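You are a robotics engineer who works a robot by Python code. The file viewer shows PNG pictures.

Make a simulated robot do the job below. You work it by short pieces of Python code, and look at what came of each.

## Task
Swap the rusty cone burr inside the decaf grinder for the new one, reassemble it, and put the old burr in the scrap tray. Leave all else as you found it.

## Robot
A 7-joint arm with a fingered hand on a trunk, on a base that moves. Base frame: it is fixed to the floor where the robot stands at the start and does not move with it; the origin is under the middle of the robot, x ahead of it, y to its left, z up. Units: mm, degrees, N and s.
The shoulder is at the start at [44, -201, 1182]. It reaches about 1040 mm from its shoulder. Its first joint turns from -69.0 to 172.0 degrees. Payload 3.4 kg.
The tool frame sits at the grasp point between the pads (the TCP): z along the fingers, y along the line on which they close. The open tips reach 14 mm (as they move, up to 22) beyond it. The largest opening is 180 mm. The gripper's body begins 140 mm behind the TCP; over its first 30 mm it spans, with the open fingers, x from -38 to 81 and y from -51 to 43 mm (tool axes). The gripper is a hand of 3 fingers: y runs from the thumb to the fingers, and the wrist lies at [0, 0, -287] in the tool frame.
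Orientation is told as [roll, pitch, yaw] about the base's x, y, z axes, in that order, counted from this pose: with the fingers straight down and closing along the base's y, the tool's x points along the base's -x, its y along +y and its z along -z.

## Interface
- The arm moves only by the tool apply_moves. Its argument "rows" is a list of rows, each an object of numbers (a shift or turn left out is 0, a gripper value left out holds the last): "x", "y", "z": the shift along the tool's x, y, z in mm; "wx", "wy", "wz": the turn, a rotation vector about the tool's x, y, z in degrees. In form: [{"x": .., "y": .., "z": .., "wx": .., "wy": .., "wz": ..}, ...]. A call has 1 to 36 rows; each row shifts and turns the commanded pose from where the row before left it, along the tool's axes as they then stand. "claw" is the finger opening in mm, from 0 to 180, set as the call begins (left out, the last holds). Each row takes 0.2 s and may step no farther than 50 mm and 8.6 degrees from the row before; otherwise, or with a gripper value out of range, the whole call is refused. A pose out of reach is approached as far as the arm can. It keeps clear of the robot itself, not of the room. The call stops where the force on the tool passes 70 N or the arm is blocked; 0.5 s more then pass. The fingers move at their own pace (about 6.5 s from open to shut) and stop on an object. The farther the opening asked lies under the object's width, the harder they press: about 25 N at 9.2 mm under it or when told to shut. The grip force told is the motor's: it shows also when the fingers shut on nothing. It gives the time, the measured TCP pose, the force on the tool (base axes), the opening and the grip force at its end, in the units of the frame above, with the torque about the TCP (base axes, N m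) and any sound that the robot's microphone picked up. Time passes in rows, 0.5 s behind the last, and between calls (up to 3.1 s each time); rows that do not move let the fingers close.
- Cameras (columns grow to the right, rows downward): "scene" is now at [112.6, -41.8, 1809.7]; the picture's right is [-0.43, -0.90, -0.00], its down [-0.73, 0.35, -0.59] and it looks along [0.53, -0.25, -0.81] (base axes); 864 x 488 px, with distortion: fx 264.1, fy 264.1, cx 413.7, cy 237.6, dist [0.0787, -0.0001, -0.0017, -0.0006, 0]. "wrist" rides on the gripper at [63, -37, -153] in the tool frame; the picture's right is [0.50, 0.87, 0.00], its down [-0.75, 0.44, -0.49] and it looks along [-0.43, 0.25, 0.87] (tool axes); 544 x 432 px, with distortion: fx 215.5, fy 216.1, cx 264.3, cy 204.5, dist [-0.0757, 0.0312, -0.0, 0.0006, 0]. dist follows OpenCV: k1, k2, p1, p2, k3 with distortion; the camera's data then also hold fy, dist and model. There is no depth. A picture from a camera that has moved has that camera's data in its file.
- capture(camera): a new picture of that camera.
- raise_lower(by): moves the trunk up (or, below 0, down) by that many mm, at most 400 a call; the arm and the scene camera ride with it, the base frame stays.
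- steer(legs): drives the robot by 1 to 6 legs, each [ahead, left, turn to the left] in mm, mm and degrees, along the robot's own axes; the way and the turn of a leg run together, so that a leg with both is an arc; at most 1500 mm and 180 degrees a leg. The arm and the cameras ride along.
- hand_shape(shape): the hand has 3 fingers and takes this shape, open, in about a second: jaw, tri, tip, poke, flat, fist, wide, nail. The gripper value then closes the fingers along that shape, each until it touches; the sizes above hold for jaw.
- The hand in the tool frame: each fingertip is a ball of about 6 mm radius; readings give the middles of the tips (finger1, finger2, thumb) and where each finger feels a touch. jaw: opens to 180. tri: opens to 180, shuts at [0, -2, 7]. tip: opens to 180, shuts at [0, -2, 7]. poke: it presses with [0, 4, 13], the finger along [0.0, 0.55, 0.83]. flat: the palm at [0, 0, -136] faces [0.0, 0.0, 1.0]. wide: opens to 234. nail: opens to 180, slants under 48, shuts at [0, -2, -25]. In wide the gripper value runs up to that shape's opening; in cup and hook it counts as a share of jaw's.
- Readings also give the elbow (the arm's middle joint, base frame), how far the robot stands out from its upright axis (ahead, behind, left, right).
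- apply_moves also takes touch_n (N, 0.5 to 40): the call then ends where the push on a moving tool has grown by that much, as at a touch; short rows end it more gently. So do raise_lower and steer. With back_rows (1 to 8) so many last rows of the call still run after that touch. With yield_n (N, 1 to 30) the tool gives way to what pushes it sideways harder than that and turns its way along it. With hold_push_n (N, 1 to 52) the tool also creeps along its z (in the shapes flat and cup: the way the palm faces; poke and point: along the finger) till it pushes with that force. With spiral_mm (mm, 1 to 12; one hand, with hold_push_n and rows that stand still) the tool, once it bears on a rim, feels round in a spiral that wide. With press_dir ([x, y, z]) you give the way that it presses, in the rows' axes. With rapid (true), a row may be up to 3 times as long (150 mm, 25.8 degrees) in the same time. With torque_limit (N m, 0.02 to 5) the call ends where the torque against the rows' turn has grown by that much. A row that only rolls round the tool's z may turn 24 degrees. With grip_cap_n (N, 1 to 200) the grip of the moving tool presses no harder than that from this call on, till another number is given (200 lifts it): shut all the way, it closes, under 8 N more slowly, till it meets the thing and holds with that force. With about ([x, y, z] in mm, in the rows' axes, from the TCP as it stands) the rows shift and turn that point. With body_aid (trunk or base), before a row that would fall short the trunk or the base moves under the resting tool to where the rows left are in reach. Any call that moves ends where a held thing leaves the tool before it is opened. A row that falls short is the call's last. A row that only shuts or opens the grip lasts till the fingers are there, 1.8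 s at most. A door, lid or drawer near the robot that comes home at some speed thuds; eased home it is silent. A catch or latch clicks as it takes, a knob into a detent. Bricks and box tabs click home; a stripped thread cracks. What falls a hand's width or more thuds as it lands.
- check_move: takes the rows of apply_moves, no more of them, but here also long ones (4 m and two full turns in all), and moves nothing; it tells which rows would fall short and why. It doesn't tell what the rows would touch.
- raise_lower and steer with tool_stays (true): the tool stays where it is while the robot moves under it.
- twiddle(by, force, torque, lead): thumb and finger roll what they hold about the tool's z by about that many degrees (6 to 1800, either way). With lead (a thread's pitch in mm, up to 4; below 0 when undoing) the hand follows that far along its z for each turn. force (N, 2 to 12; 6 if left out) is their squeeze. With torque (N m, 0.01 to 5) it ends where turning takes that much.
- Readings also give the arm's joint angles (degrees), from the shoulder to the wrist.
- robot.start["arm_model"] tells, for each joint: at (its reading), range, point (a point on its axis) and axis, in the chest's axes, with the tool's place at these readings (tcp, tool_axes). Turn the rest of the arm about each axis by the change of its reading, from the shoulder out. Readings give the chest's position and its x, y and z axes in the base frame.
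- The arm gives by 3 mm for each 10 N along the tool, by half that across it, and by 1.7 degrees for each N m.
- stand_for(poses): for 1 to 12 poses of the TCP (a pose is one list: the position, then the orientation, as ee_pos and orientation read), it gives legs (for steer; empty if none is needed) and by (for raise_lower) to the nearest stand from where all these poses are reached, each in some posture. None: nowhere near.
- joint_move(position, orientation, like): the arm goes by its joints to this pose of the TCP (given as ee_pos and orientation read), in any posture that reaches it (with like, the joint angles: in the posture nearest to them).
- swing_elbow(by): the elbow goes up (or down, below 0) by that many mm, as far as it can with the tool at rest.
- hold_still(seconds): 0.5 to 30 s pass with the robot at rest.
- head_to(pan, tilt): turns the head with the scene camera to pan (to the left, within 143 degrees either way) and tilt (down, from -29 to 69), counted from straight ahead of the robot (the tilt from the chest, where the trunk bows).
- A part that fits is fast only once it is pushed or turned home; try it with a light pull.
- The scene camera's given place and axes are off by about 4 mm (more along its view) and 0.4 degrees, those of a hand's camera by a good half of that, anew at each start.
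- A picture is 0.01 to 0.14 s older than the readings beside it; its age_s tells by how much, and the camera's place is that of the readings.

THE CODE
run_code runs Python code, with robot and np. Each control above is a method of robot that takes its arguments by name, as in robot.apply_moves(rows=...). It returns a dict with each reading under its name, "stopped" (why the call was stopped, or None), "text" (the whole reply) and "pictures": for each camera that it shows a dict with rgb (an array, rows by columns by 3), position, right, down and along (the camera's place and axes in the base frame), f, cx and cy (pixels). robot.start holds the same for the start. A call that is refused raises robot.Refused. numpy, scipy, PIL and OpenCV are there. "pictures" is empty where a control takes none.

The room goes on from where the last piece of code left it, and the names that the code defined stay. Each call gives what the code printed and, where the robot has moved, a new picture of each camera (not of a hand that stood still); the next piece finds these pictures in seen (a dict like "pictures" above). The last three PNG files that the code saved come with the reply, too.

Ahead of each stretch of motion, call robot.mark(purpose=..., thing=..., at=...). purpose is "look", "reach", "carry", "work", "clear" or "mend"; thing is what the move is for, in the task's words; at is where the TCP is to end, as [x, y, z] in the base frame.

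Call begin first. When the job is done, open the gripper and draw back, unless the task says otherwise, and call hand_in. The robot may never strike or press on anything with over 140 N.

Request:
begin()

```text
The code runs in /workdir/runs/start0.
time_s: 0.0
ee_pos: [399.3, -341.9, 1102.5]
orientation: [0.0, 0.0, -0.1]
wrist_force: [-0.4, -0.1, 0.2]
moment: [0.01, -0.02, -0.01]
gripper_width: 179.8
gripper_force: 0.1
shape: jaw
fingertips: [[83.1, 48.0, 6.8], [-82.7, 48.0, 6.7], [0.1, -95.9, 7.3]]
joint angles: [1.8, 123.8, 12.5, 110.7, -55.7, 85.8, 114.2]
elbow: [86.0, -518.8, 1399.8]
trunk travel left (down, up): [-290.0, 253.0]
robot x, y, heading: [2.8, -2.1, -0.1]
stands out: [490.0, 255.0, 235.0, 609.0]
chest position: [26.5, -6.8, 1182.2]
chest axes: [[0.9965, 0.0004, -0.0833], [0.0, 1.0, 0.0053], [0.0833, -0.0053, 0.9965]]
head pan, tilt: [-25.7, 53.7]
at 0 s; pictures: scene, wrist
```

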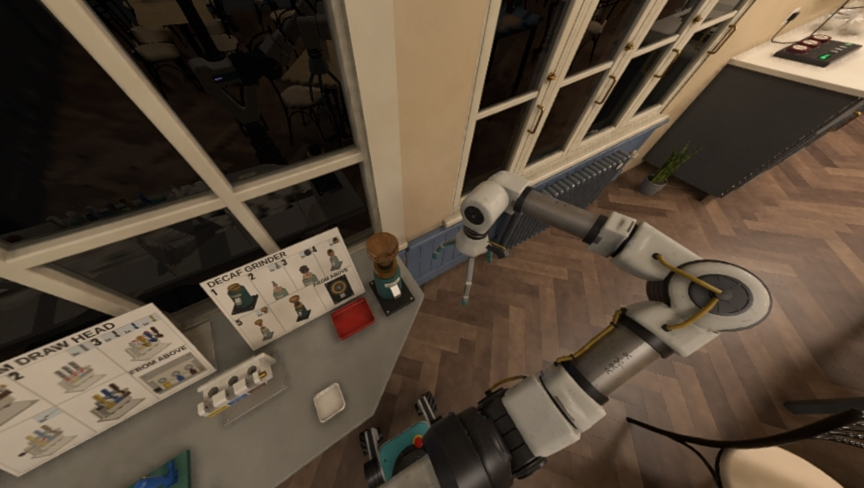

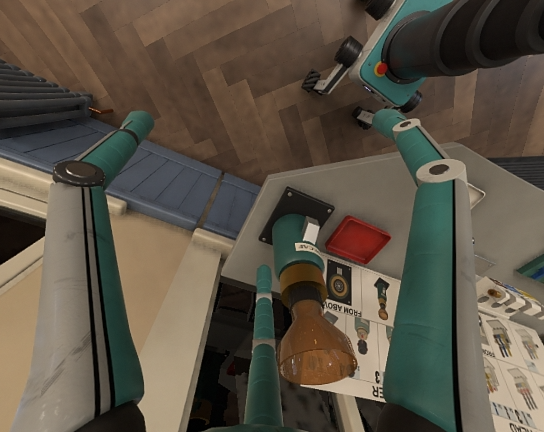

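```python
from PIL import Image
import cv2
print(robot.start.keys())
print(robot.start['text'])
print(robot.start['arm_model'])
P=robot.start['pictures']
for k in P: print(k,{a:b for a,b in P[k].items() if a!='rgb'})
def crop(p,box,s,name):
    im=Image.fromarray(p['rgb'] if isinstance(p,dict) else p).crop(box)
    im=im.resize((int(im.width*s),int(im.height*s)),Image.BICUBIC); im.save(name)
crop(P['scene'],(190,210,440,360),5,'a.png')
crop(P['wrist'],(220,160,460,420),4,'b.png')
crop(P['scene'],(0,290,400,488),3.5,'c.png')
```

```text
dict_keys(['stopped', 'text', 'time_s', 'ee_pos', 'orientation', 'wrist_force', 'moment', 'gripper_width', 'gripper_force', 'shape', 'fingertips', 'joint angles', 'elbow', 'trunk travel left (down, up)', 'robot x, y, heading', 'stands out', 'chest position', 'chest axes', 'head pan, tilt', 'pictures', 'arm_model'])
time_s: 0.0
ee_pos: [399.3, -341.9, 1102.5]
orientation: [0.0, 0.0, -0.1]
wrist_force: [-0.4, -0.1, 0.2]
moment: [0.01, -0.02, -0.01]
gripper_width: 179.8
gripper_force: 0.1
shape: jaw
fingertips: [[83.1, 48.0, 6.8], [-82.7, 48.0, 6.7], [0.1, -95.9, 7.3]]
joint angles: [1.8, 123.8, 12.5, 110.7, -55.7, 85.8, 114.2]
elbow: [86.0, -518.8, 1399.8]
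trunk travel left (down, up): [-290.0, 253.0]
robot x, y, heading: [2.8, -2.1, -0.1]
stands out: [490.0, 255.0, 235.0, 609.0]
chest position: [26.5, -6.8, 1182.2]
chest axes: [[0.9965, 0.0004, -0.0833], [0.0, 1.0, 0.0053], [0.0833, -0.0053, 0.9965]]
head pan, tilt: [-25.7, 53.7]
{'at': [1.79, 123.76, 12.55, 110.71, -55.71, 85.83, 114.18], 'range': [[-66.0, 170.0], [-23.0, 147.0], [-147.0, 147.0], [2.0, 144.0], [-164.0, 164.0], [-115.0, 115.0], [-172.0, 172.0]], 'point': [[17.5, -119.7, 1.1], [17.4, -194.6, 1.5], [15.3, -290.3, 66.1], [41.3, -509.5, 223.7], [155.6, -486.8, 243.0], [349.3, -328.0, 240.3], [354.0, -328.6, 185.5]], 'axis': [[-0.0004, -1.0, 0.0053], [-0.9994, 0.0003, -0.0333], [-0.0189, -0.8284, 0.5599], [-0.2439, 0.5469, 0.8009], [0.9136, 0.4065, 0.0006], [-0.4061, 0.9128, -0.0435], [0.0845, -0.0098, -0.9964]], 'slides': [False, False, False, False, False, False, False], 'tcp': [373.6, -330.9, -45.9], 'tool_axes': [[-0.9964, 0.0014, -0.0846], [0.0022, 1.0, -0.0097], [0.0845, -0.0098, -0.9964]]}
scene {'position': array([ 112.6,  -41.8, 1809.7]), 'right': array([-0.4338, -0.901 , -0.0039]), 'down': array([-0.7271,  0.3527, -0.589 ]), 'along': array([ 0.5321, -0.2527, -0.8081]), 'f': 264.1, 'cx': 413.7, 'cy': 237.6, 'fy': 264.1, 'dist': array([ 0.0787, -0.0001, -0.0017, -0.0006,  0.    ]), 'model': 'radial', 'age_s': 0.071}
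wrist {'position': array([ 332.9, -379.6, 1253.4]), 'right': array([-0.4995,  0.8663,  0.0018]), 'down': array([0.7547, 0.4342, 0.4917]), 'along': array([ 0.4253,  0.247 , -0.8708]), 'f': 215.5, 'cx': 264.3, 'cy': 204.5, 'fy': 216.1, 'dist': array([-0.0757,  0.0312, -0.    ,  0.0006,  0.    ]), 'model': 'radial', 'age_s': 0.098}
at 0 s; pictures: a.png, b.png, c.png
```

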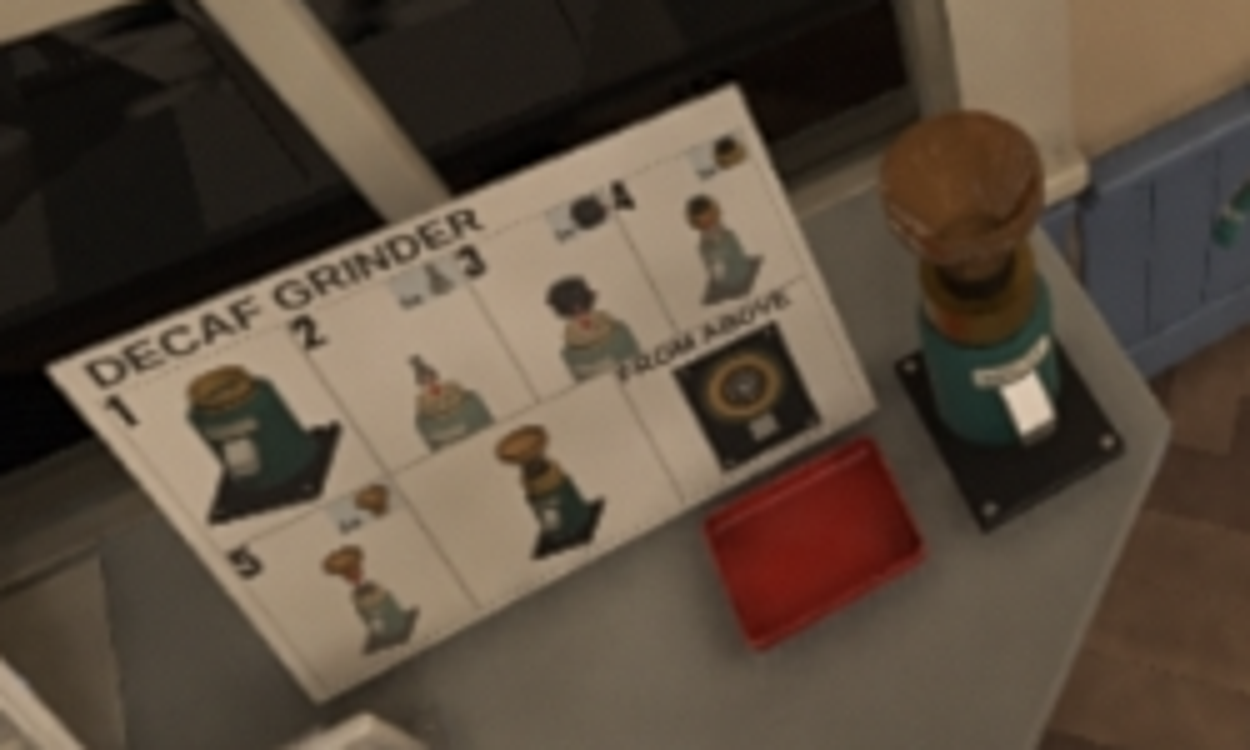

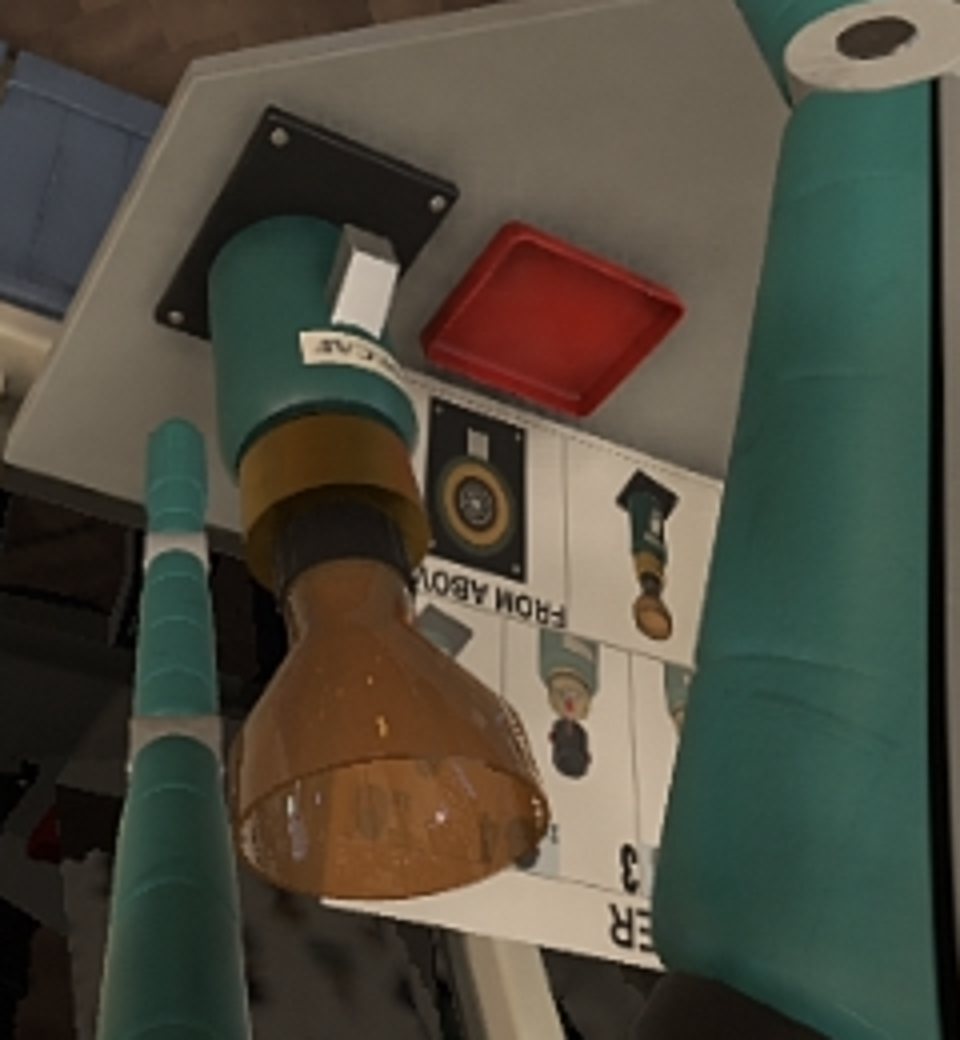

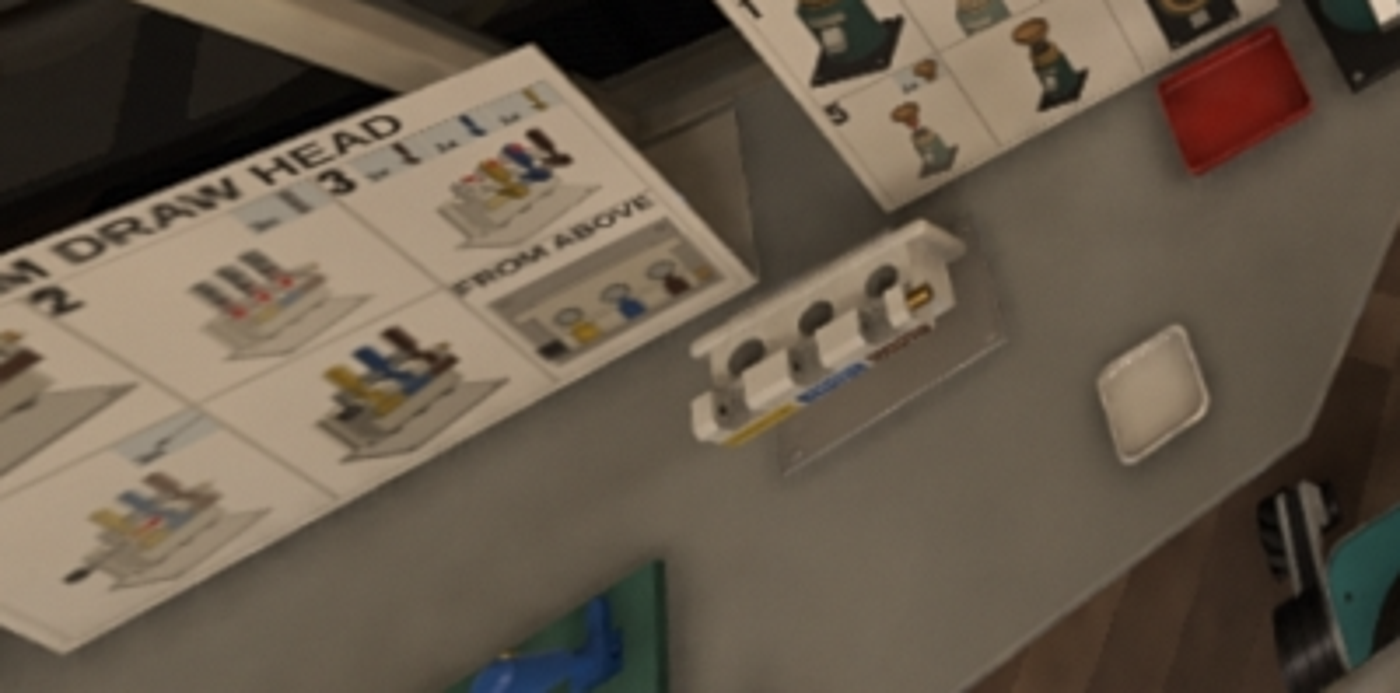

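```python
from scipy.spatial.transform import Rotation as Rot
def Kd(p): return np.array([[p['f'],0,p['cx']],[0,p.get('fy',p['f']),p['cy']],[0,0,1.]]), np.array(p['dist'],float)
def Rc(p): return np.array([p['right'],p['down'],p['along']],float).T
def ray(p,u,v):
    K,d=Kd(p)
    x=cv2.undistortPointsIter(np.array([[[u,v]]],float),K,d,None,None,(3,100,1e-9))[0,0]
    r=Rc(p)@np.array([x[0],x[1],1]); return np.array(p['position'],float), r/np.linalg.norm(r)
def atz(p,u,v,z):
    o,r=ray(p,u,v); return o+r*(z-o[2])/r[2]
def proj(p,X):
    X=np.atleast_2d(np.array(X,float)); K,d=Kd(p)
    Xc=(X-np.array(p['position']))@Rc(p)
    return cv2.projectPoints(Xc,np.zeros(3),np.zeros(3),K,d)[0][:,0]
def tri(*obs):
    A=np.zeros((3,3));b=np.zeros(3);rs=[]
    for p,u,v in obs:
        o,r=ray(p,u,v);M=np.eye(3)-np.outer(r,r);A+=M;b+=M@o;rs.append((o,M))
    X=np.linalg.solve(A,b); return X.round(1),[round(float(np.linalg.norm(M@(X-o))),1) for o,M in rs]
S0=P['scene'];W0=P['wrist']
def sa(x,y): return (S0,190+x/5-.4,210+y/5-.4)
def wb(x,y): return (W0,220+x/4-.375,160+y/4-.375)
print('screw near right',tri(sa(1107,441),wb(279,136)))
print('screw near left',tri(sa(990,510),wb(437,202)))
print('table corner',tri(sa(1168,425),wb(192,72)))
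print('tray',tri(sa(925,548),wb(515,222)),tri(sa(757,650),wb(686,303)),tri(sa(703,520),wb(583,417)),tri(sa(870,437),wb(420,345)))
print('hopper top',tri(sa(962,177),wb(393,828)))
robot.mark(purpose='look',thing='new cone burr',at=robot.start['ee_pos'])
r=robot.head_to(pan=35,tilt=55)
print(r['text'])
```

```text
screw near right (array([ 502.7, -215.8,  806.1]), [5.1, 5.1])
screw near left (array([ 490.1, -109.8,  810.3]), [4.8, 4.8])
table corner (array([ 504.6, -273. ,  775.9]), [5.6, 5.6])
tray (array([481.9, -54.9, 807.2]), [8.4, 8.4]) (array([466.6,  78.5, 816.5]), [4.9, 4.9]) (array([576.2,  89.3, 816.9]), [5.3, 5.3]) (array([588.6, -45.5, 805. ]), [6.1, 6.1])
hopper top (array([ 583.1, -153.6, 1117.9]), [2.5, 2.5])
time_s: 1.7
ee_pos: [397.0, -342.2, 1101.1]
orientation: [0.1, 0.1, -0.1]
wrist_force: [1.0, 0.4, -0.2]
moment: [0.02, 0.04, 0.03]
gripper_width: 179.8
gripper_force: 0.0
shape: jaw
fingertips: [[83.1, 48.0, 6.8], [-82.7, 48.0, 6.7], [0.1, -95.9, 7.3]]
joint angles: [1.8, 123.8, 12.6, 110.8, -55.7, 85.8, 114.2]
elbow: [86.0, -518.8, 1399.8]
trunk travel left (down, up): [-290.0, 253.0]
robot x, y, heading: [2.8, -2.1, -0.1]
stands out: [490.0, 255.0, 235.0, 609.0]
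chest position: [26.5, -6.8, 1182.2]
chest axes: [[0.9965, 0.0004, -0.0833], [0.0, 1.0, 0.0053], [0.0833, -0.0053, 0.9965]]
head pan, tilt: [35.1, 55.0]
at 2 s; pictures: scene, wrist
```

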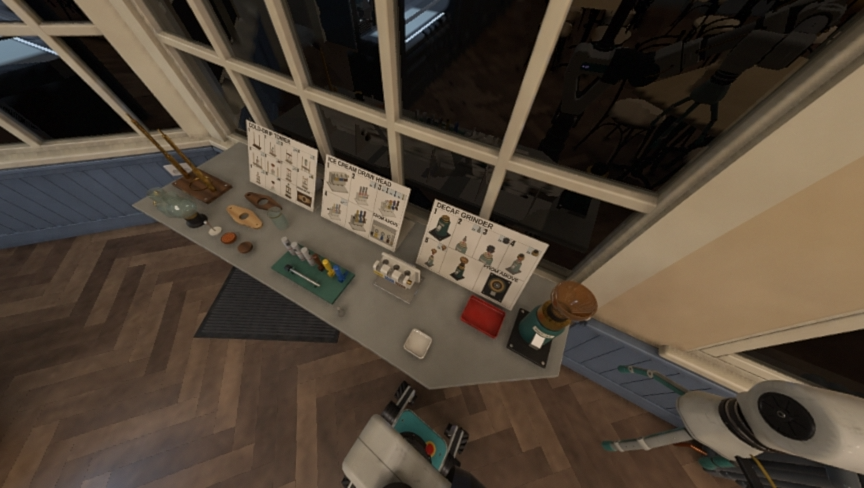

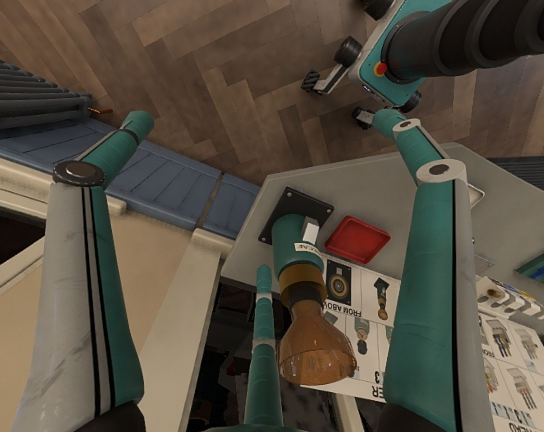

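```python
S1=seen['scene'];W1=seen['wrist']
print({a:b for a,b in S1.items() if a!='rgb'})
def avg(cam,n=8):
    ps=[robot.capture(camera=cam)['pictures'][cam] for i in range(n)]
    p=dict(ps[-1]); p['rgb']=np.mean([q['rgb'].astype(float) for q in ps],0).round().astype(np.uint8); return p
S1=avg('scene');W1=avg('wrist')
crop(S1,(260,220,460,380),6,'a.png')
crop(S1,(405,190,615,380),6,'b.png')
crop(S1,(120,110,340,280),5,'c.png')
```

```text
{'position': array([ 105.3,   32.2, 1808.4]), 'right': array([ 0.5747, -0.8184, -0.0056]), 'down': array([-0.6717, -0.4678, -0.5745]), 'along': array([ 0.4675,  0.3339, -0.8185]), 'f': 264.1, 'cx': 413.7, 'cy': 237.6, 'fy': 264.1, 'dist': array([ 0.0787, -0.0001, -0.0017, -0.0006,  0.    ]), 'model': 'radial', 'age_s': 0.088}
at 2 s; pictures: a.png, b.png, c.png
```

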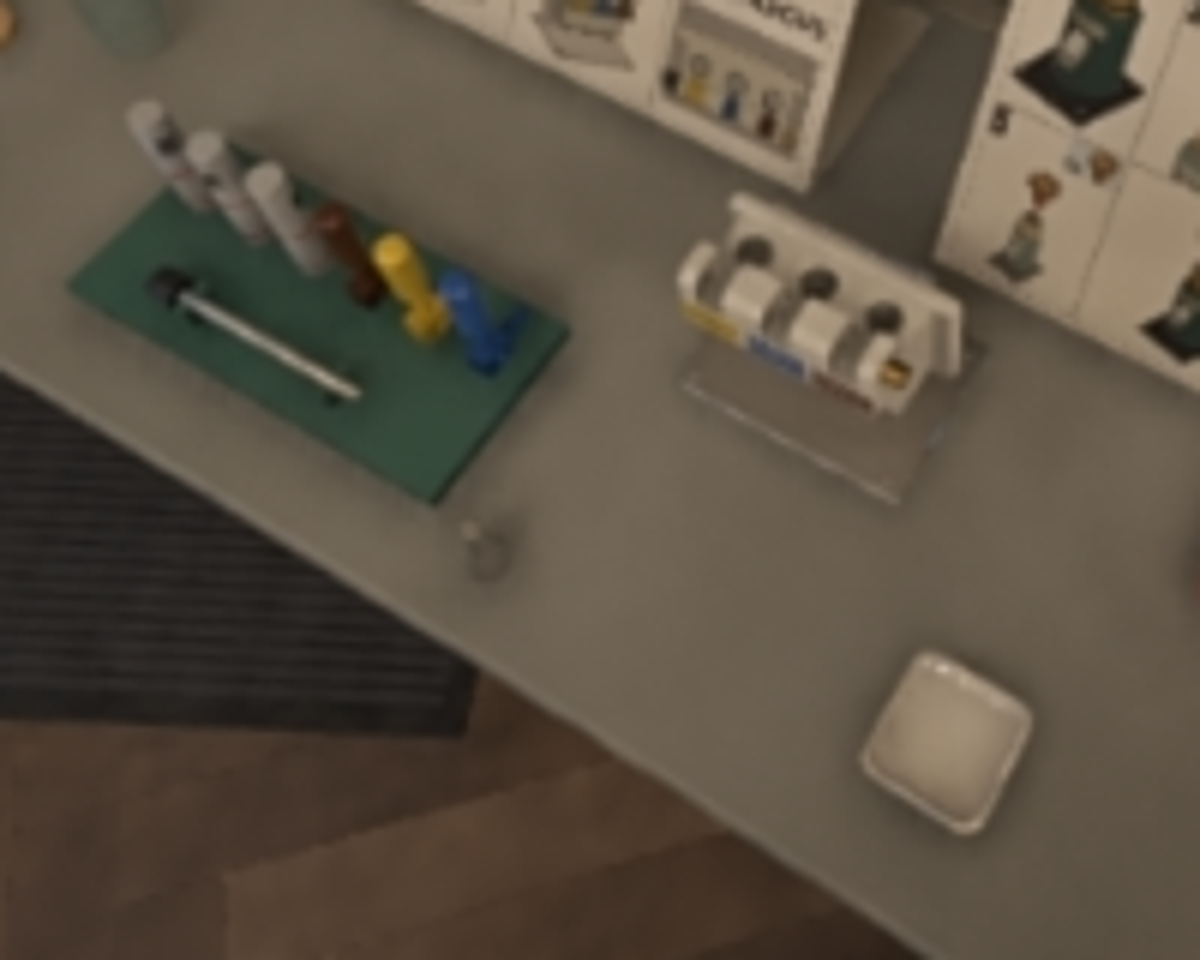

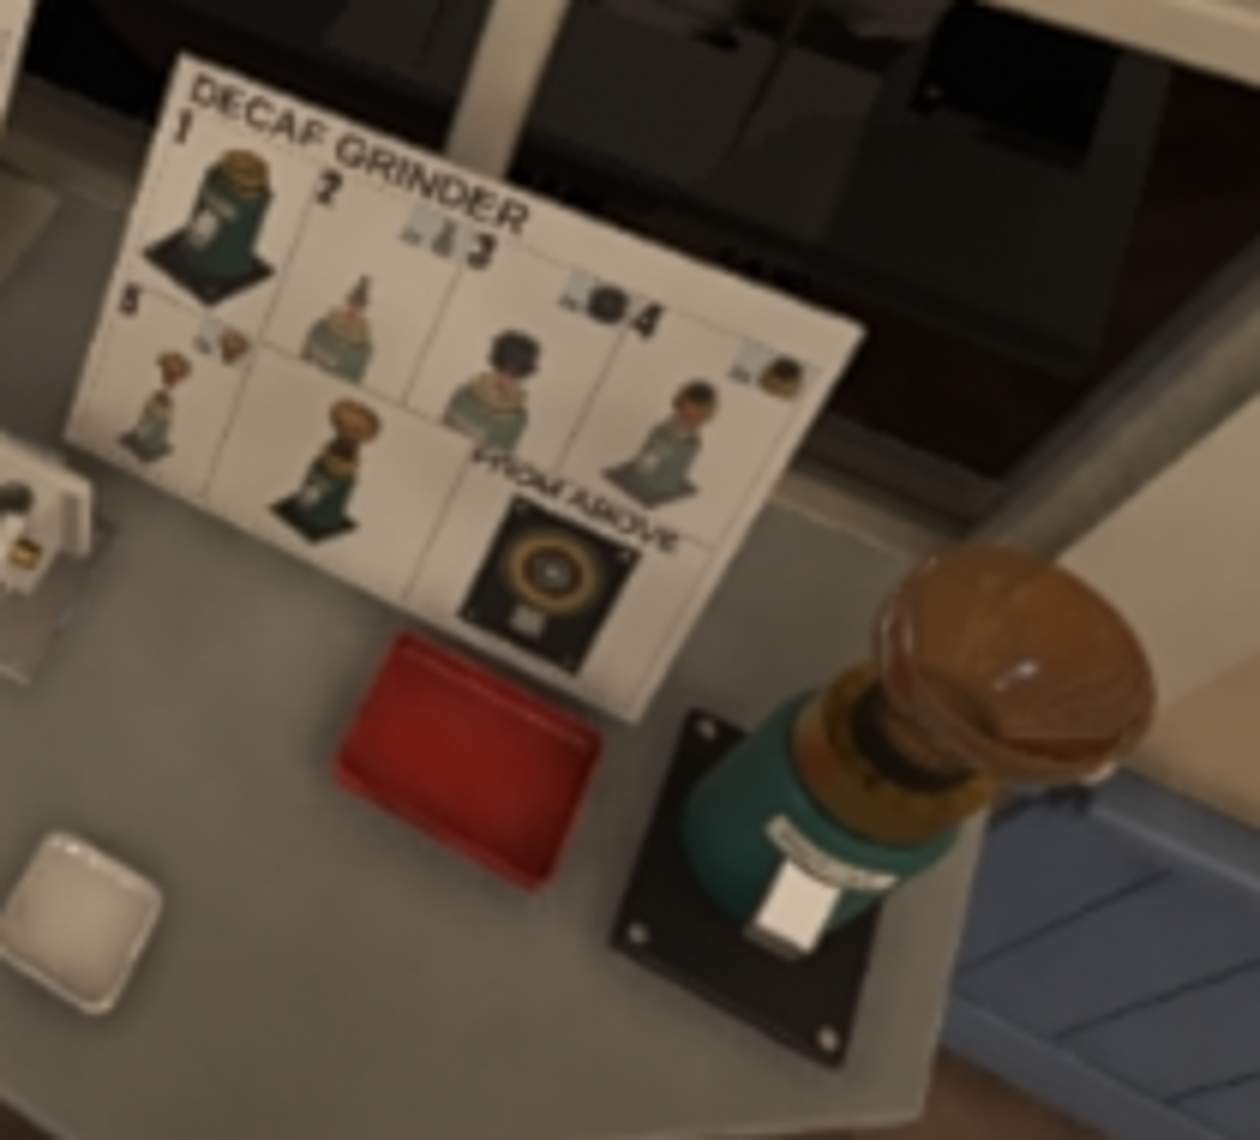

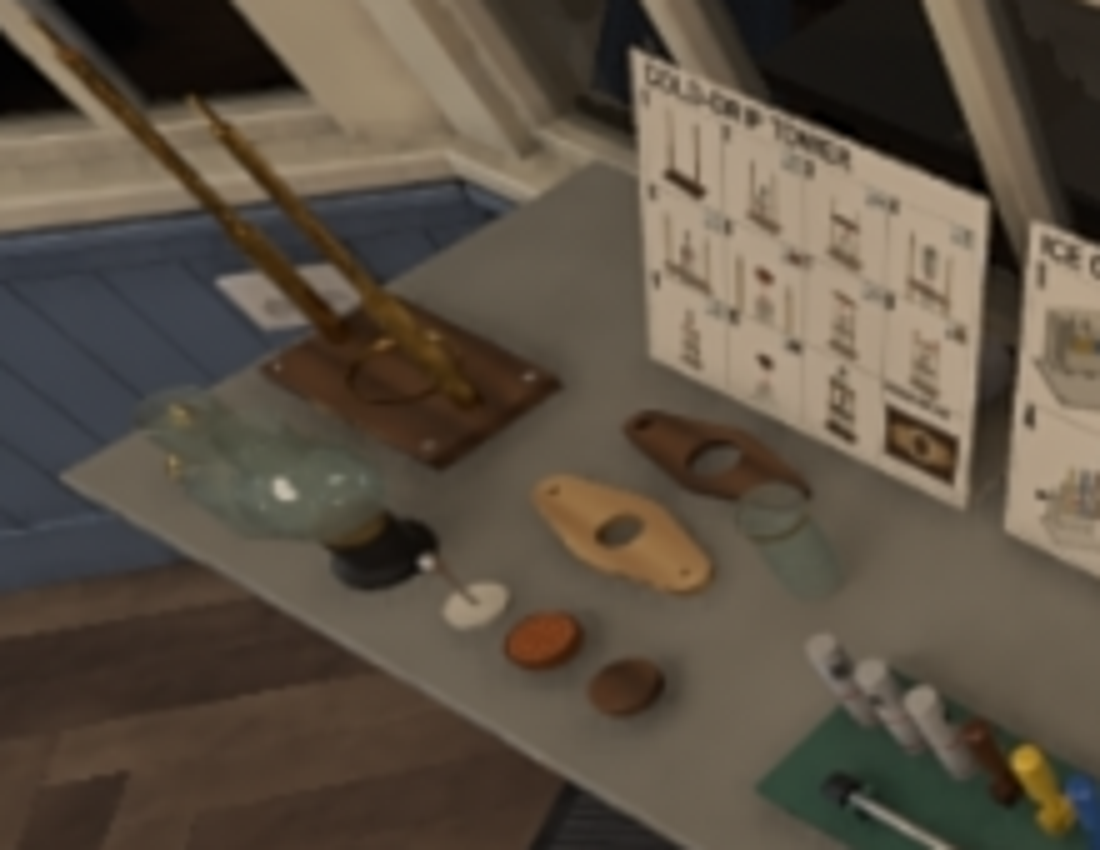

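```python
from PIL import ImageDraw
def gcrop(p,box,s,name,gamma=0.7,step=10,pts=None,lines=None):
    a=(255*(p['rgb']/255.)**gamma).astype(np.uint8)
    im=Image.fromarray(a).crop(box); im=im.resize((int(im.width*s),int(im.height*s)),Image.BICUBIC)
    d=ImageDraw.Draw(im)
    f=lambda u,v:((u-box[0]+.5)*s,(v-box[1]+.5)*s)
    if step:
        for u in range((box[0]//step+1)*step,box[2],step):
            x=f(u,0)[0]; d.line([(x,0),(x,8)],fill=(255,255,0)); d.text((x-8,9),str(u),fill=(255,255,0))
            for v in range((box[1]//step+1)*step,box[3],step):
                y=f(0,v)[1]; d.point([(x,y),(x+1,y),(x-1,y),(x,y+1),(x,y-1)],fill=(255,255,0))
        for v in range((box[1]//step+1)*step,box[3],step):
            y=f(0,v)[1]; d.line([(0,y),(8,y)],fill=(255,255,0)); d.text((10,y-5),str(v),fill=(255,255,0))
    if pts is not None:
        for u,v in proj(p,pts):
            x,y=f(u,v); d.ellipse([x-1.2,y-1.2,x+1.2,y+1.2],fill=(0,255,255))
    im.save(name)
gcrop(W1,(245,175,400,395),6,'a.png')
gcrop(S1,(495,270,605,380),10,'b.png')
gcrop(S0,(355,222,430,325),10,'c.png')
print(W1['position'],W0['position'])
```

```text
[ 332.8 -379.2 1253.1] [ 332.9 -379.6 1253.4]
at 2 s; pictures: a.png, b.png, c.png
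```

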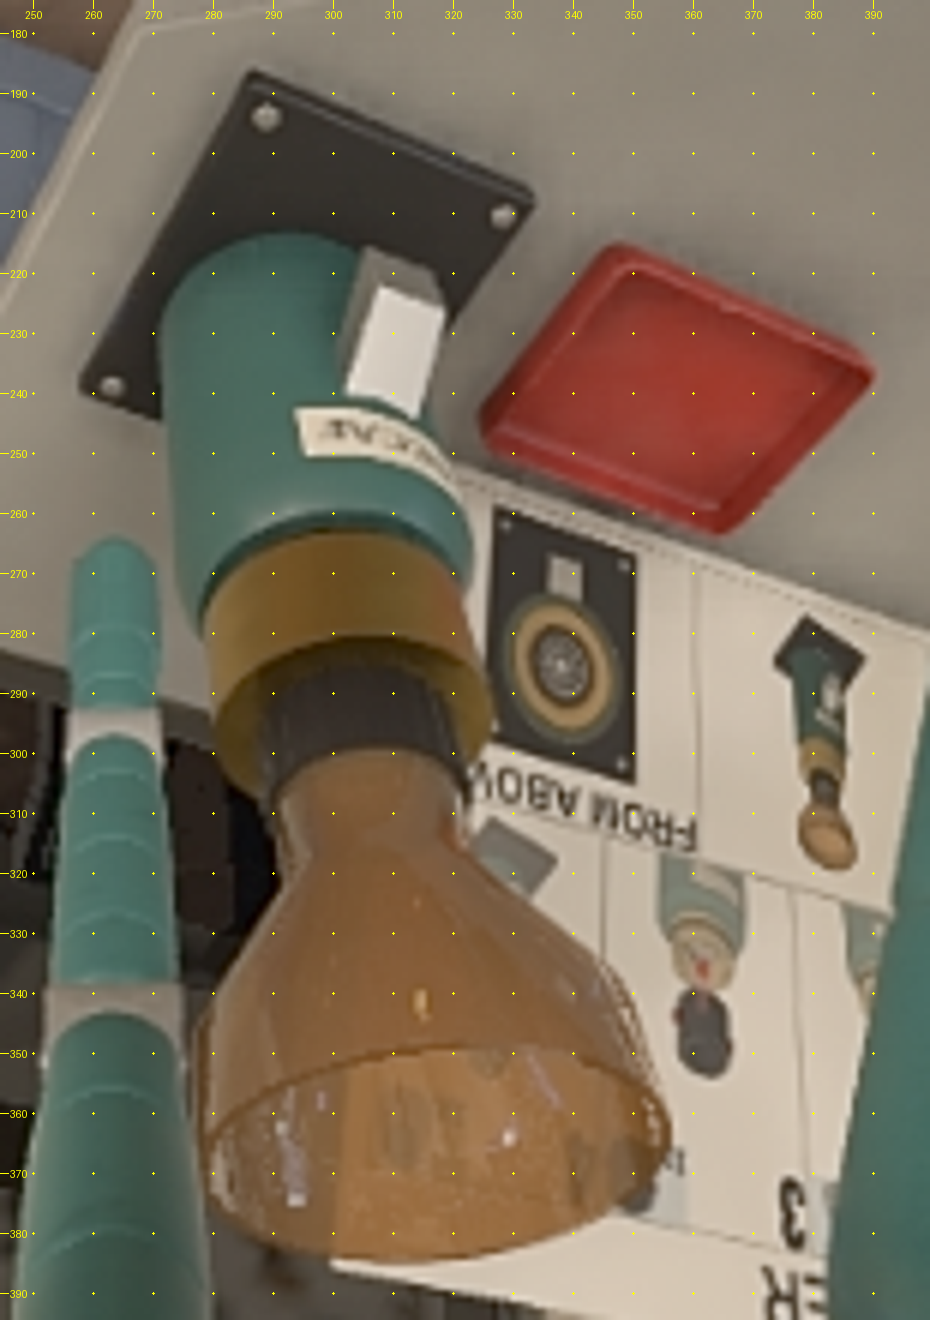

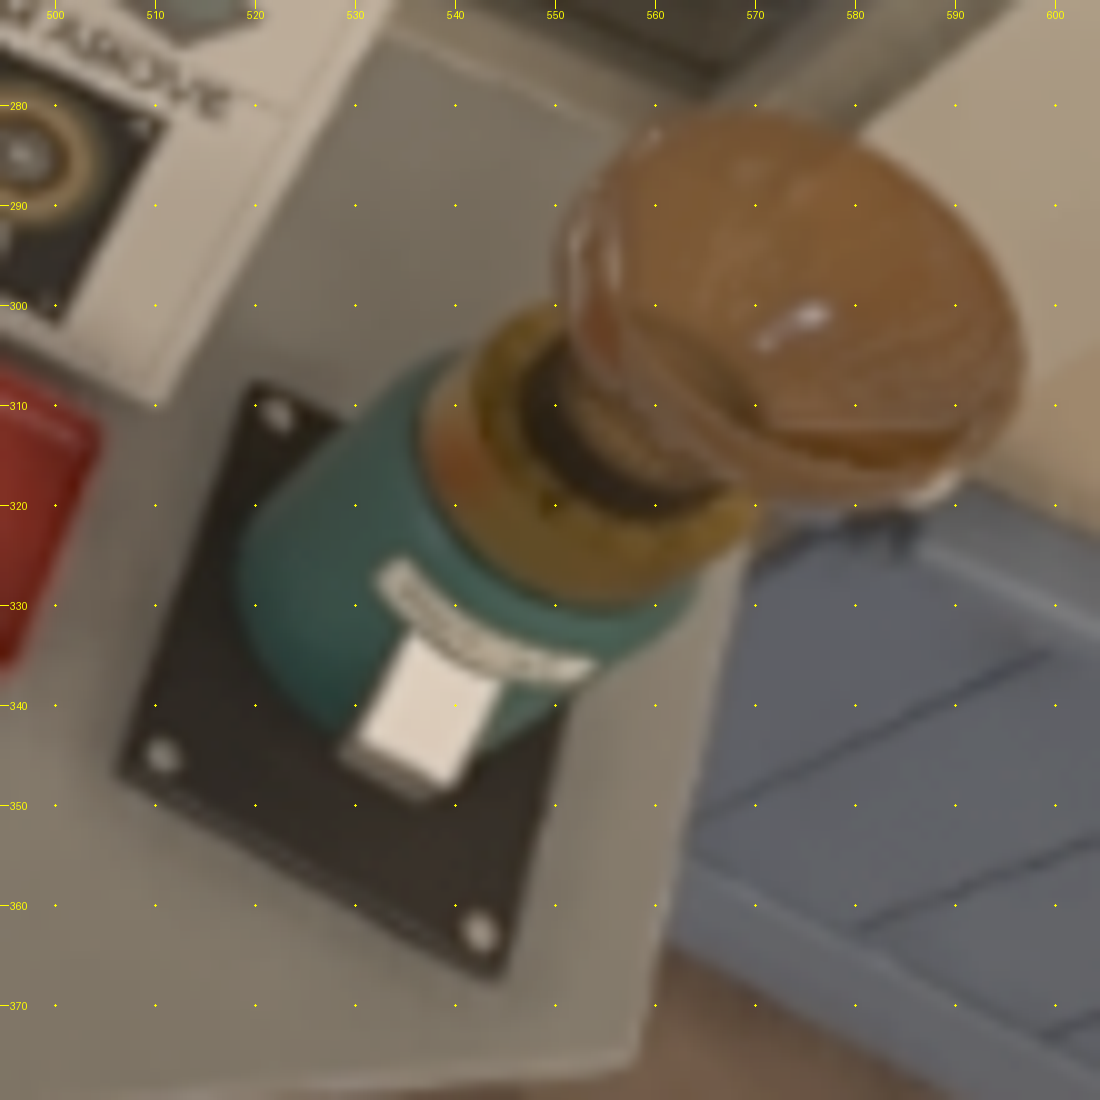

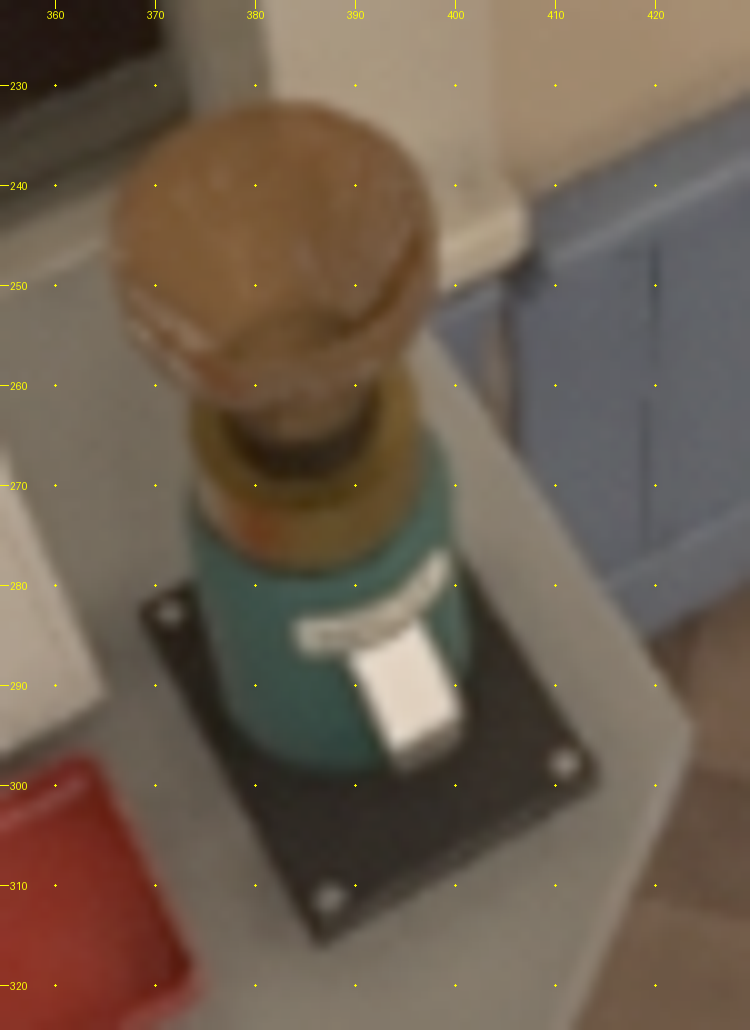

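```python
pts={'scrNR':[(W1,288.8,193.8),(S1,542.4,362.7),(S0,410.9,297.8)],
'scrNL':[(W1,328.1,210.4),(S1,510.7,345.0),(S0,387.4,311.3)],
'chuteR':[(W1,307.5,222.0),(S1,539.5,348.4),(S0,400.8,293.5)],
'chuteL':[(W1,318.7,225.8),(S1,530.2,343.3),(S0,393.7,297.2)],
'labelRb':[(W1,293.4,242.4),(S1,552.3,337.6),(S0,399.8,279.5)],
}
for k,o in pts.items(): print(k,tri(*o),tri(o[0],o[1]),tri(o[0],o[2]))
for z in (790,800,810):
    print(z,[atz(W1,*q,z).round(1) for q in [(288.8,193.8),(328.1,210.4),(263.2,238.7)]],[atz(S1,*q,z).round(1) for q in [(542.4,362.7),(510.7,345.0),(522.4,311)]])
```

```text
scrNR (array([ 503.4, -215.6,  804.8]), [4.9, 0.2, 5.1]) (array([ 501. , -215.6,  803.7]), [2.4, 2.4]) (array([ 503.4, -215.6,  805. ]), [5.0, 5.0])
scrNL (array([ 492.3, -108.9,  808.1]), [5.3, 0.8, 4.9]) (array([ 490.3, -108.4,  806.4]), [2.8, 2.8]) (array([ 491.6, -109.6,  809.4]), [5.1, 5.1])
chuteR (array([ 507.3, -175.1,  883.4]), [2.7, 0.4, 2.3]) (array([ 506.2, -175. ,  882.9]), [1.6, 1.6]) (array([ 507.1, -175.1,  883.3]), [2.5, 2.5])
chuteL (array([ 506.2, -146.3,  879.8]), [3.8, 0.9, 3.0]) (array([ 504.6, -146.6,  879.7]), [2.3, 2.3]) (array([ 506.1, -145.9,  878.9]), [3.4, 3.4])
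labelRb (array([ 546.9, -189.1,  916. ]), [3.1, 1.5, 1.8]) (array([ 546.5, -188.6,  915.1]), [2.3, 2.3]) (array([ 545.8, -189.4,  916.5]), [2.4, 2.4])
790 [array([ 503.6, -211. ,  790. ]), array([493. , -99.2, 790. ]), array([ 652. , -196.9,  790. ])] [array([ 509. , -219.1,  790. ]), array([ 499.7, -110.7,  790. ]), array([643. , -98.3, 790. ])]
800 [array([ 499.9, -214.7,  800. ]), array([ 489.5, -105.3,  800. ]), array([ 645.1, -200.8,  800. ])] [array([ 505.1, -216.6,  800. ]), array([ 495.8, -109.2,  800. ]), array([637.7, -97. , 800. ])]
810 [array([ 496.2, -218.3,  810. ]), array([ 486.1, -111.3,  810. ]), array([ 638.2, -204.8,  810. ])] [array([ 501.1, -214.2,  810. ]), array([ 491.9, -107.8,  810. ]), array([632.4, -95.7, 810. ])]
at 2 s; pictures: none, as the robot has not moved
```

```python
from scipy.optimize import least_squares
def circ(c,z,r,n=48): 
    t=np.linspace(0,2*np.pi,n,endpoint=False); return np.c_[c[0]+r*np.cos(t),c[1]+r*np.sin(t),np.full(n,z)]
def cdist(p,uv,c,z,r):
    q=proj(p,circ(c,z,r,720)); out=[]
    for u in uv:
        d=np.linalg.norm(q-u,axis=1); i=d.argmin(); t=q[(i+1)%720]-q[i-1]; t/=np.linalg.norm(t); e=np.array(u)-q[i]; out.append(t[0]*e[1]-t[1]*e[0])
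    return np.array(out)
def un(box,s,L): return [(box[0]+x/s-.5,box[1]+y/s-.5) for x,y in L]
wa=lambda L:un((245,175),6,L); sb=lambda L:un((495,270),10,L); sc=lambda L:un((355,222),10,L)
rings={'hoptop':[(W1,wa([(204,1150),(250,1103),(350,1063),(470,1044),(580,1058),(650,1095),(672,1140),(640,1200),(540,1245),(410,1263),(300,1245),(225,1200)])),
                 (S1,sb([(750,108),(860,138),(960,215),(1020,320),(1020,400),(650,140)])),(S0,sc([(285,100),(180,130),(115,210),(390,145),(437,240)]))],
'collartop':[(W1,wa([(213,720),(250,678),(320,645),(390,636),(450,655),(490,700),(225,770)]))],
'collarbot':[(W1,wa([(205,610),(240,568),(300,540),(370,532),(430,555),(462,595)])),(S1,sb([(420,430),(440,505),(510,575),(600,602),(680,585)])),(S0,sc([(220,535),(300,568),(380,548)]))],
'blacktop':[(W1,wa([(275,805),(310,768),(370,749),(430,757),(462,790)]))],
'bodybot':[(W1,wa([(163,315),(200,265),(280,233),(345,243)])),(S1,sb([(238,570),(265,660),(335,725)])),(S0,sc([(235,725),(330,770),(470,650)]))],
}
names=list(rings)
init={'hoptop':(1118,52),'collartop':(990,40),'collarbot':(955,40),'blacktop':(1020,26),'bodybot':(805,50)}
def f(x):
    o=[]
    for i,n in enumerate(names):
        for p,uv in rings[n]: o+=list(cdist(p,uv,x[:2],x[2+2*i],x[3+2*i]))
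    return o
x0=[588,-152]+[v for n in names for v in init[n]]
s=least_squares(f,x0,diff_step=1e-4);print(s.x[:2],dict(zip(names,s.x[2:].reshape(-1,2).round(1).tolist())),np.std(s.fun))
C=np.vstack([circ(s.x[:2],*s.x[2+2*i:4+2*i]) for i in range(len(names))])
gcrop(W1,(245,175,400,395),6,'a.png',pts=C,step=0)
gcrop(S1,(325,295,360,330),24,'b.png',step=5)
T=798
for n,q in {'burr base':(341.2,312.6),'white':(417.5,343),'whiteTL':(414.5,327.5),'whiteTR':(432.5,338.5),'whiteBR':(422,359.5),'whiteBL':(402.5,346.5),'tab corner':(430,389),'tabR':(558,375),'tabL':(133,205),'card BL':(416,263),'card BR':(510.5,310),'head FR':(409.5,303),'head FL':(373,284),'mat FR':(332,303),'mat BR':(355,274.5)}.items(): print(n,atz(S1,*q,T).round())
print('cardTR',tri((S1,549,244.5),(S0,337,226.5),(W1,299.5,385.5)))
```

```text
[ 582.72992286 -153.36718422] {'hoptop': [1118.2, 52.0], 'collartop': [1003.8, 41.6], 'collarbot': [963.1, 40.8], 'blacktop': [1029.3, 26.7], 'bodybot': [805.3, 49.8]} 0.7114834566748282
burr base [232. 471. 798.]
white [309. 165. 798.]
whiteTL [347. 205. 798.]
whiteTR [353. 129. 798.]
whiteBR [273. 122. 798.]
whiteBL [268. 202. 798.]
tab corner [216.  52. 798.]
tabR [ 500. -269.  798.]
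tabL [  75. 1643.  798.]
card BL [577. 358. 798.]
card BR [616. -59. 798.]
head FR [413. 276. 798.]
head FL [393. 448. 798.]
mat FR [240. 528. 798.]
mat BR [383. 539. 798.]
cardTR (array([ 763.7,  -47.8, 1064.5]), [0.8, 3.0, 2.3])
at 2 s; pictures: a.png, b.png
```

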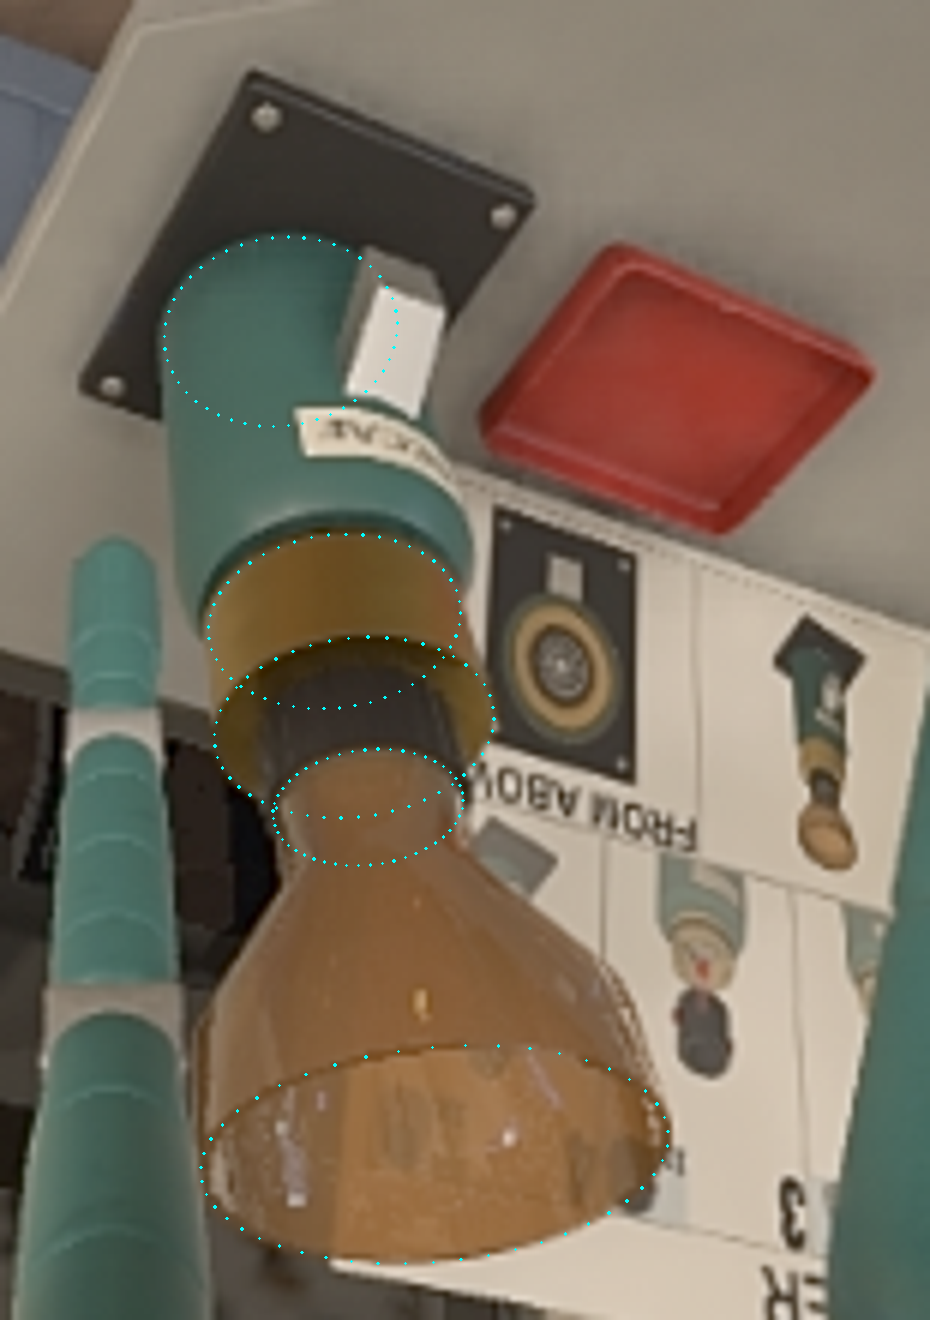

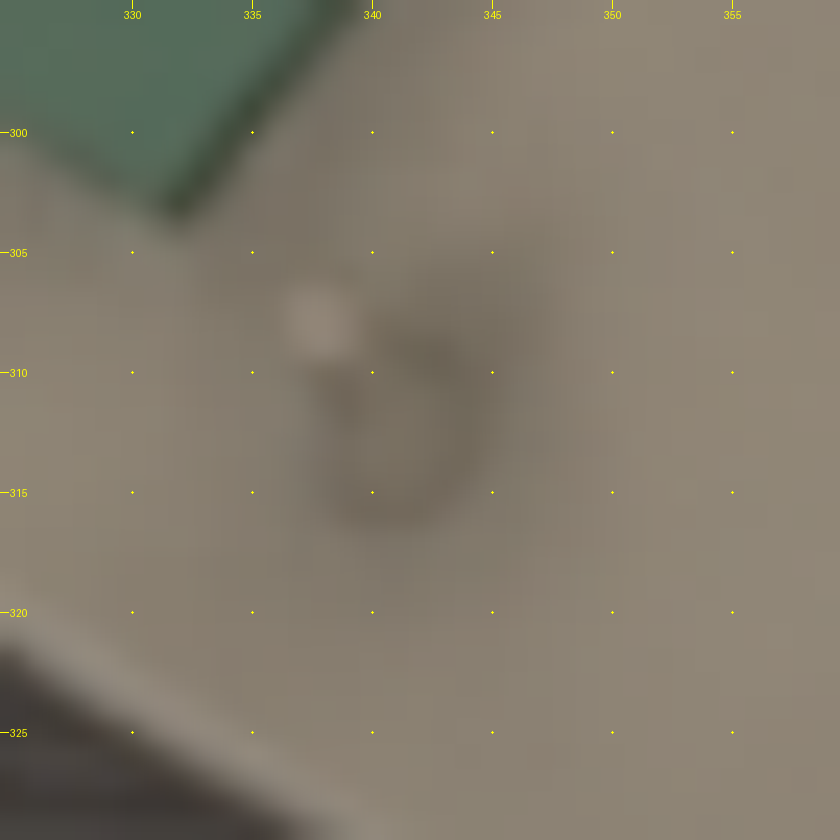

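```python
R0=np.diag([-1.,1,-1])
def Rof(o): return Rot.from_euler('xyz',o,degrees=True).as_matrix()@R0
for yaw in (0,30,60,-30):
    poses=[[583,-153,1180,0,0,yaw],[583,-153,990,0,0,yaw],[525,15,850,0,0,yaw],[340,40,900,0,0,yaw],[420,-60,830,0,0,yaw]]
    a=robot.stand_for(poses=poses)
    print(yaw,a['text'])
    for y2 in (0,45,90):
        print('   ',y2,robot.stand_for(poses=poses+[[232,471,840,0,0,yaw+y2],[232,471,950,0,0,yaw+y2]])['text'])
```

```text
0 legs: []
by: 0.0
    0 legs: [[0.0, 150.0, 0.0]]
by: 0.0
    45 legs: [[0.0, 150.0, 0.0]]
by: 0.0
    90 legs: [[0.0, 150.0, 0.0]]
by: 0.0
30 legs: []
by: 0.0
    0 legs: [[0.0, 75.0, 0.0], [0.0, 0.0, 15.0]]
by: 0.0
    45 legs: [[0.0, 75.0, 0.0], [0.0, 0.0, 15.0]]
by: 0.0
    90 legs: [[0.0, 75.0, 0.0], [0.0, 0.0, 15.0]]
by: 0.0
60 legs: []
by: 0.0
    0 legs: [[0.0, 75.0, 0.0], [0.0, 0.0, 15.0]]
by: 0.0
    45 legs: [[0.0, 75.0, 0.0], [0.0, 0.0, 15.0]]
by: 0.0
    90 legs: [[0.0, 75.0, 0.0], [0.0, 0.0, 15.0]]
by: 0.0
-30 legs: []
by: 0.0
    0 legs: [[0.0, 75.0, 0.0], [0.0, 0.0, 15.0]]
by: 0.0
    45 legs: [[0.0, 75.0, 0.0], [0.0, 0.0, 15.0]]
by: 0.0
    90 legs: [[0.0, 75.0, 0.0], [0.0, 0.0, 15.0]]
by: 0.0
at 2 s; pictures: scene, wrist
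```

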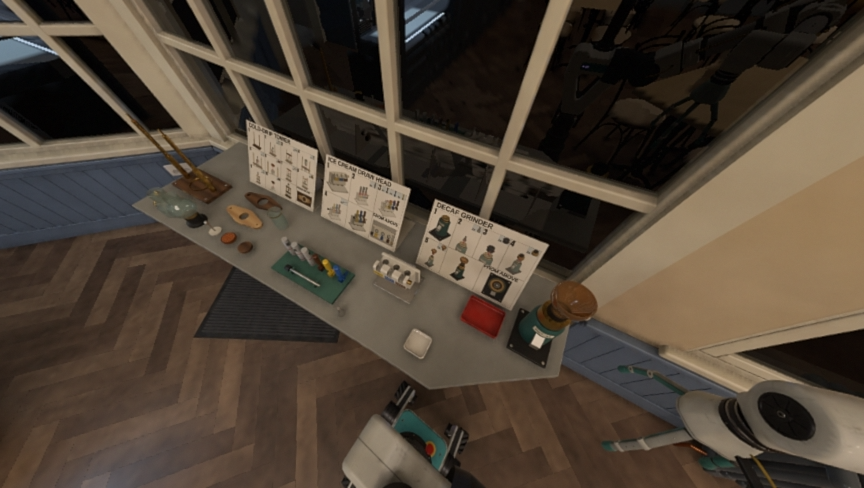

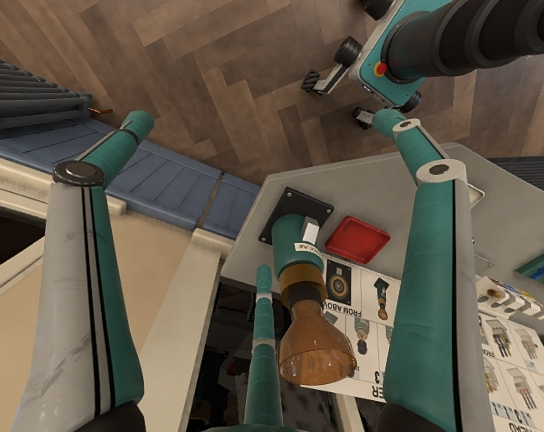

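```python
last=r
def rows_from(p0,Ra,seq):
    rows=[];p=np.array(p0,float);R=Ra
    for q,Q in seq:
        d=R.T@(np.array(q)-p); w=Rot.from_matrix(R.T@Q).as_rotvec(degrees=True)
        rows.append(dict(x=float(d[0]),y=float(d[1]),z=float(d[2]),wx=float(w[0]),wy=float(w[1]),wz=float(w[2]))); p=np.array(q,float);R=Q
    return rows
def emul(st,poses):
    Rz=Rot.from_euler('z',-st[2],degrees=True).as_matrix()
    seq=[(Rz@(np.array(q[:3])-[st[0],st[1],0]),Rof([0,0,q[3]-st[2]])) for q in poses]
    return robot.check_move(rows=rows_from(last['ee_pos'],Rof(last['orientation']),seq))['text']
for st in [(0,0,30),(-30,100,20),(-30,150,20),(-30,200,10)]:
    y=st[2]
    print(st,emul(st,[(583,-153,1200,y),(583,-153,990,y),(583,-153,1100,y),(330,40,950,y),(330,40,820,y),(525,15,850,y),(232,471,980,y+20),(232,471,835,y+20)]))
for q in [(406,388),(457,432),(395,410),(447,462)]: print(atz(S1,*q,60).round())
gcrop(S1,(300,340,560,488),4,'a.png',gamma=.5,step=0)
gcrop(W1,(260,0,544,200),4,'b.png',gamma=.5,step=0)
```

```text
(0, 0, 30) would fall short: row 5, 7, 8 (row 5: joint 2, 7 at its end (1 is at the shoulder); short by 34.0 mm and 0.0 degrees; another posture of the arm reaches the last pose; with body_aid the robot looks for a place from which the rows are in reach)
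fingertips at the last pose, as now bent (base frame): [[342.0, 309.0, 828.0], [498.0, 366.0, 829.0], [469.0, 202.0, 829.0]]
(-30, 100, 20) would fall short: row 7, 8 (row 7: joint 1, 2 at its end (1 is at the shoulder); short by 324.0 mm and 12.0 degrees; another posture of the arm reaches the last pose; with body_aid the robot looks for a place from which the rows are in reach)
fingertips at the last pose, as now bent (base frame): [[278.0, 276.0, 828.0], [434.0, 333.0, 828.0], [406.0, 169.0, 829.0]]
(-30, 150, 20) would fall short: row 7, 8 (row 7: joint 1, 2 at its end (1 is at the shoulder); short by 267.0 mm and 9.0 degrees; another posture of the arm reaches the last pose; with body_aid the robot looks for a place from which the rows are in reach)
fingertips at the last pose, as now bent (base frame): [[261.0, 229.0, 828.0], [417.0, 286.0, 829.0], [389.0, 122.0, 829.0]]
(-30, 200, 10) would fall short: row 7, 8 (row 7: joint 1, 2 at its end (1 is at the shoulder); short by 292.0 mm and 11.0 degrees; another posture of the arm reaches the last pose; with body_aid the robot looks for a place from which the rows are in reach)
fingertips at the last pose, as now bent (base frame): [[210.0, 238.0, 828.0], [366.0, 295.0, 828.0], [338.0, 131.0, 829.0]]
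[223. 180.  60.]
[ 222. -149.   60.]
[108. 170.  60.]
[  95. -164.   60.]
at 2 s; pictures: scene, wrist, a.png, b.png
```

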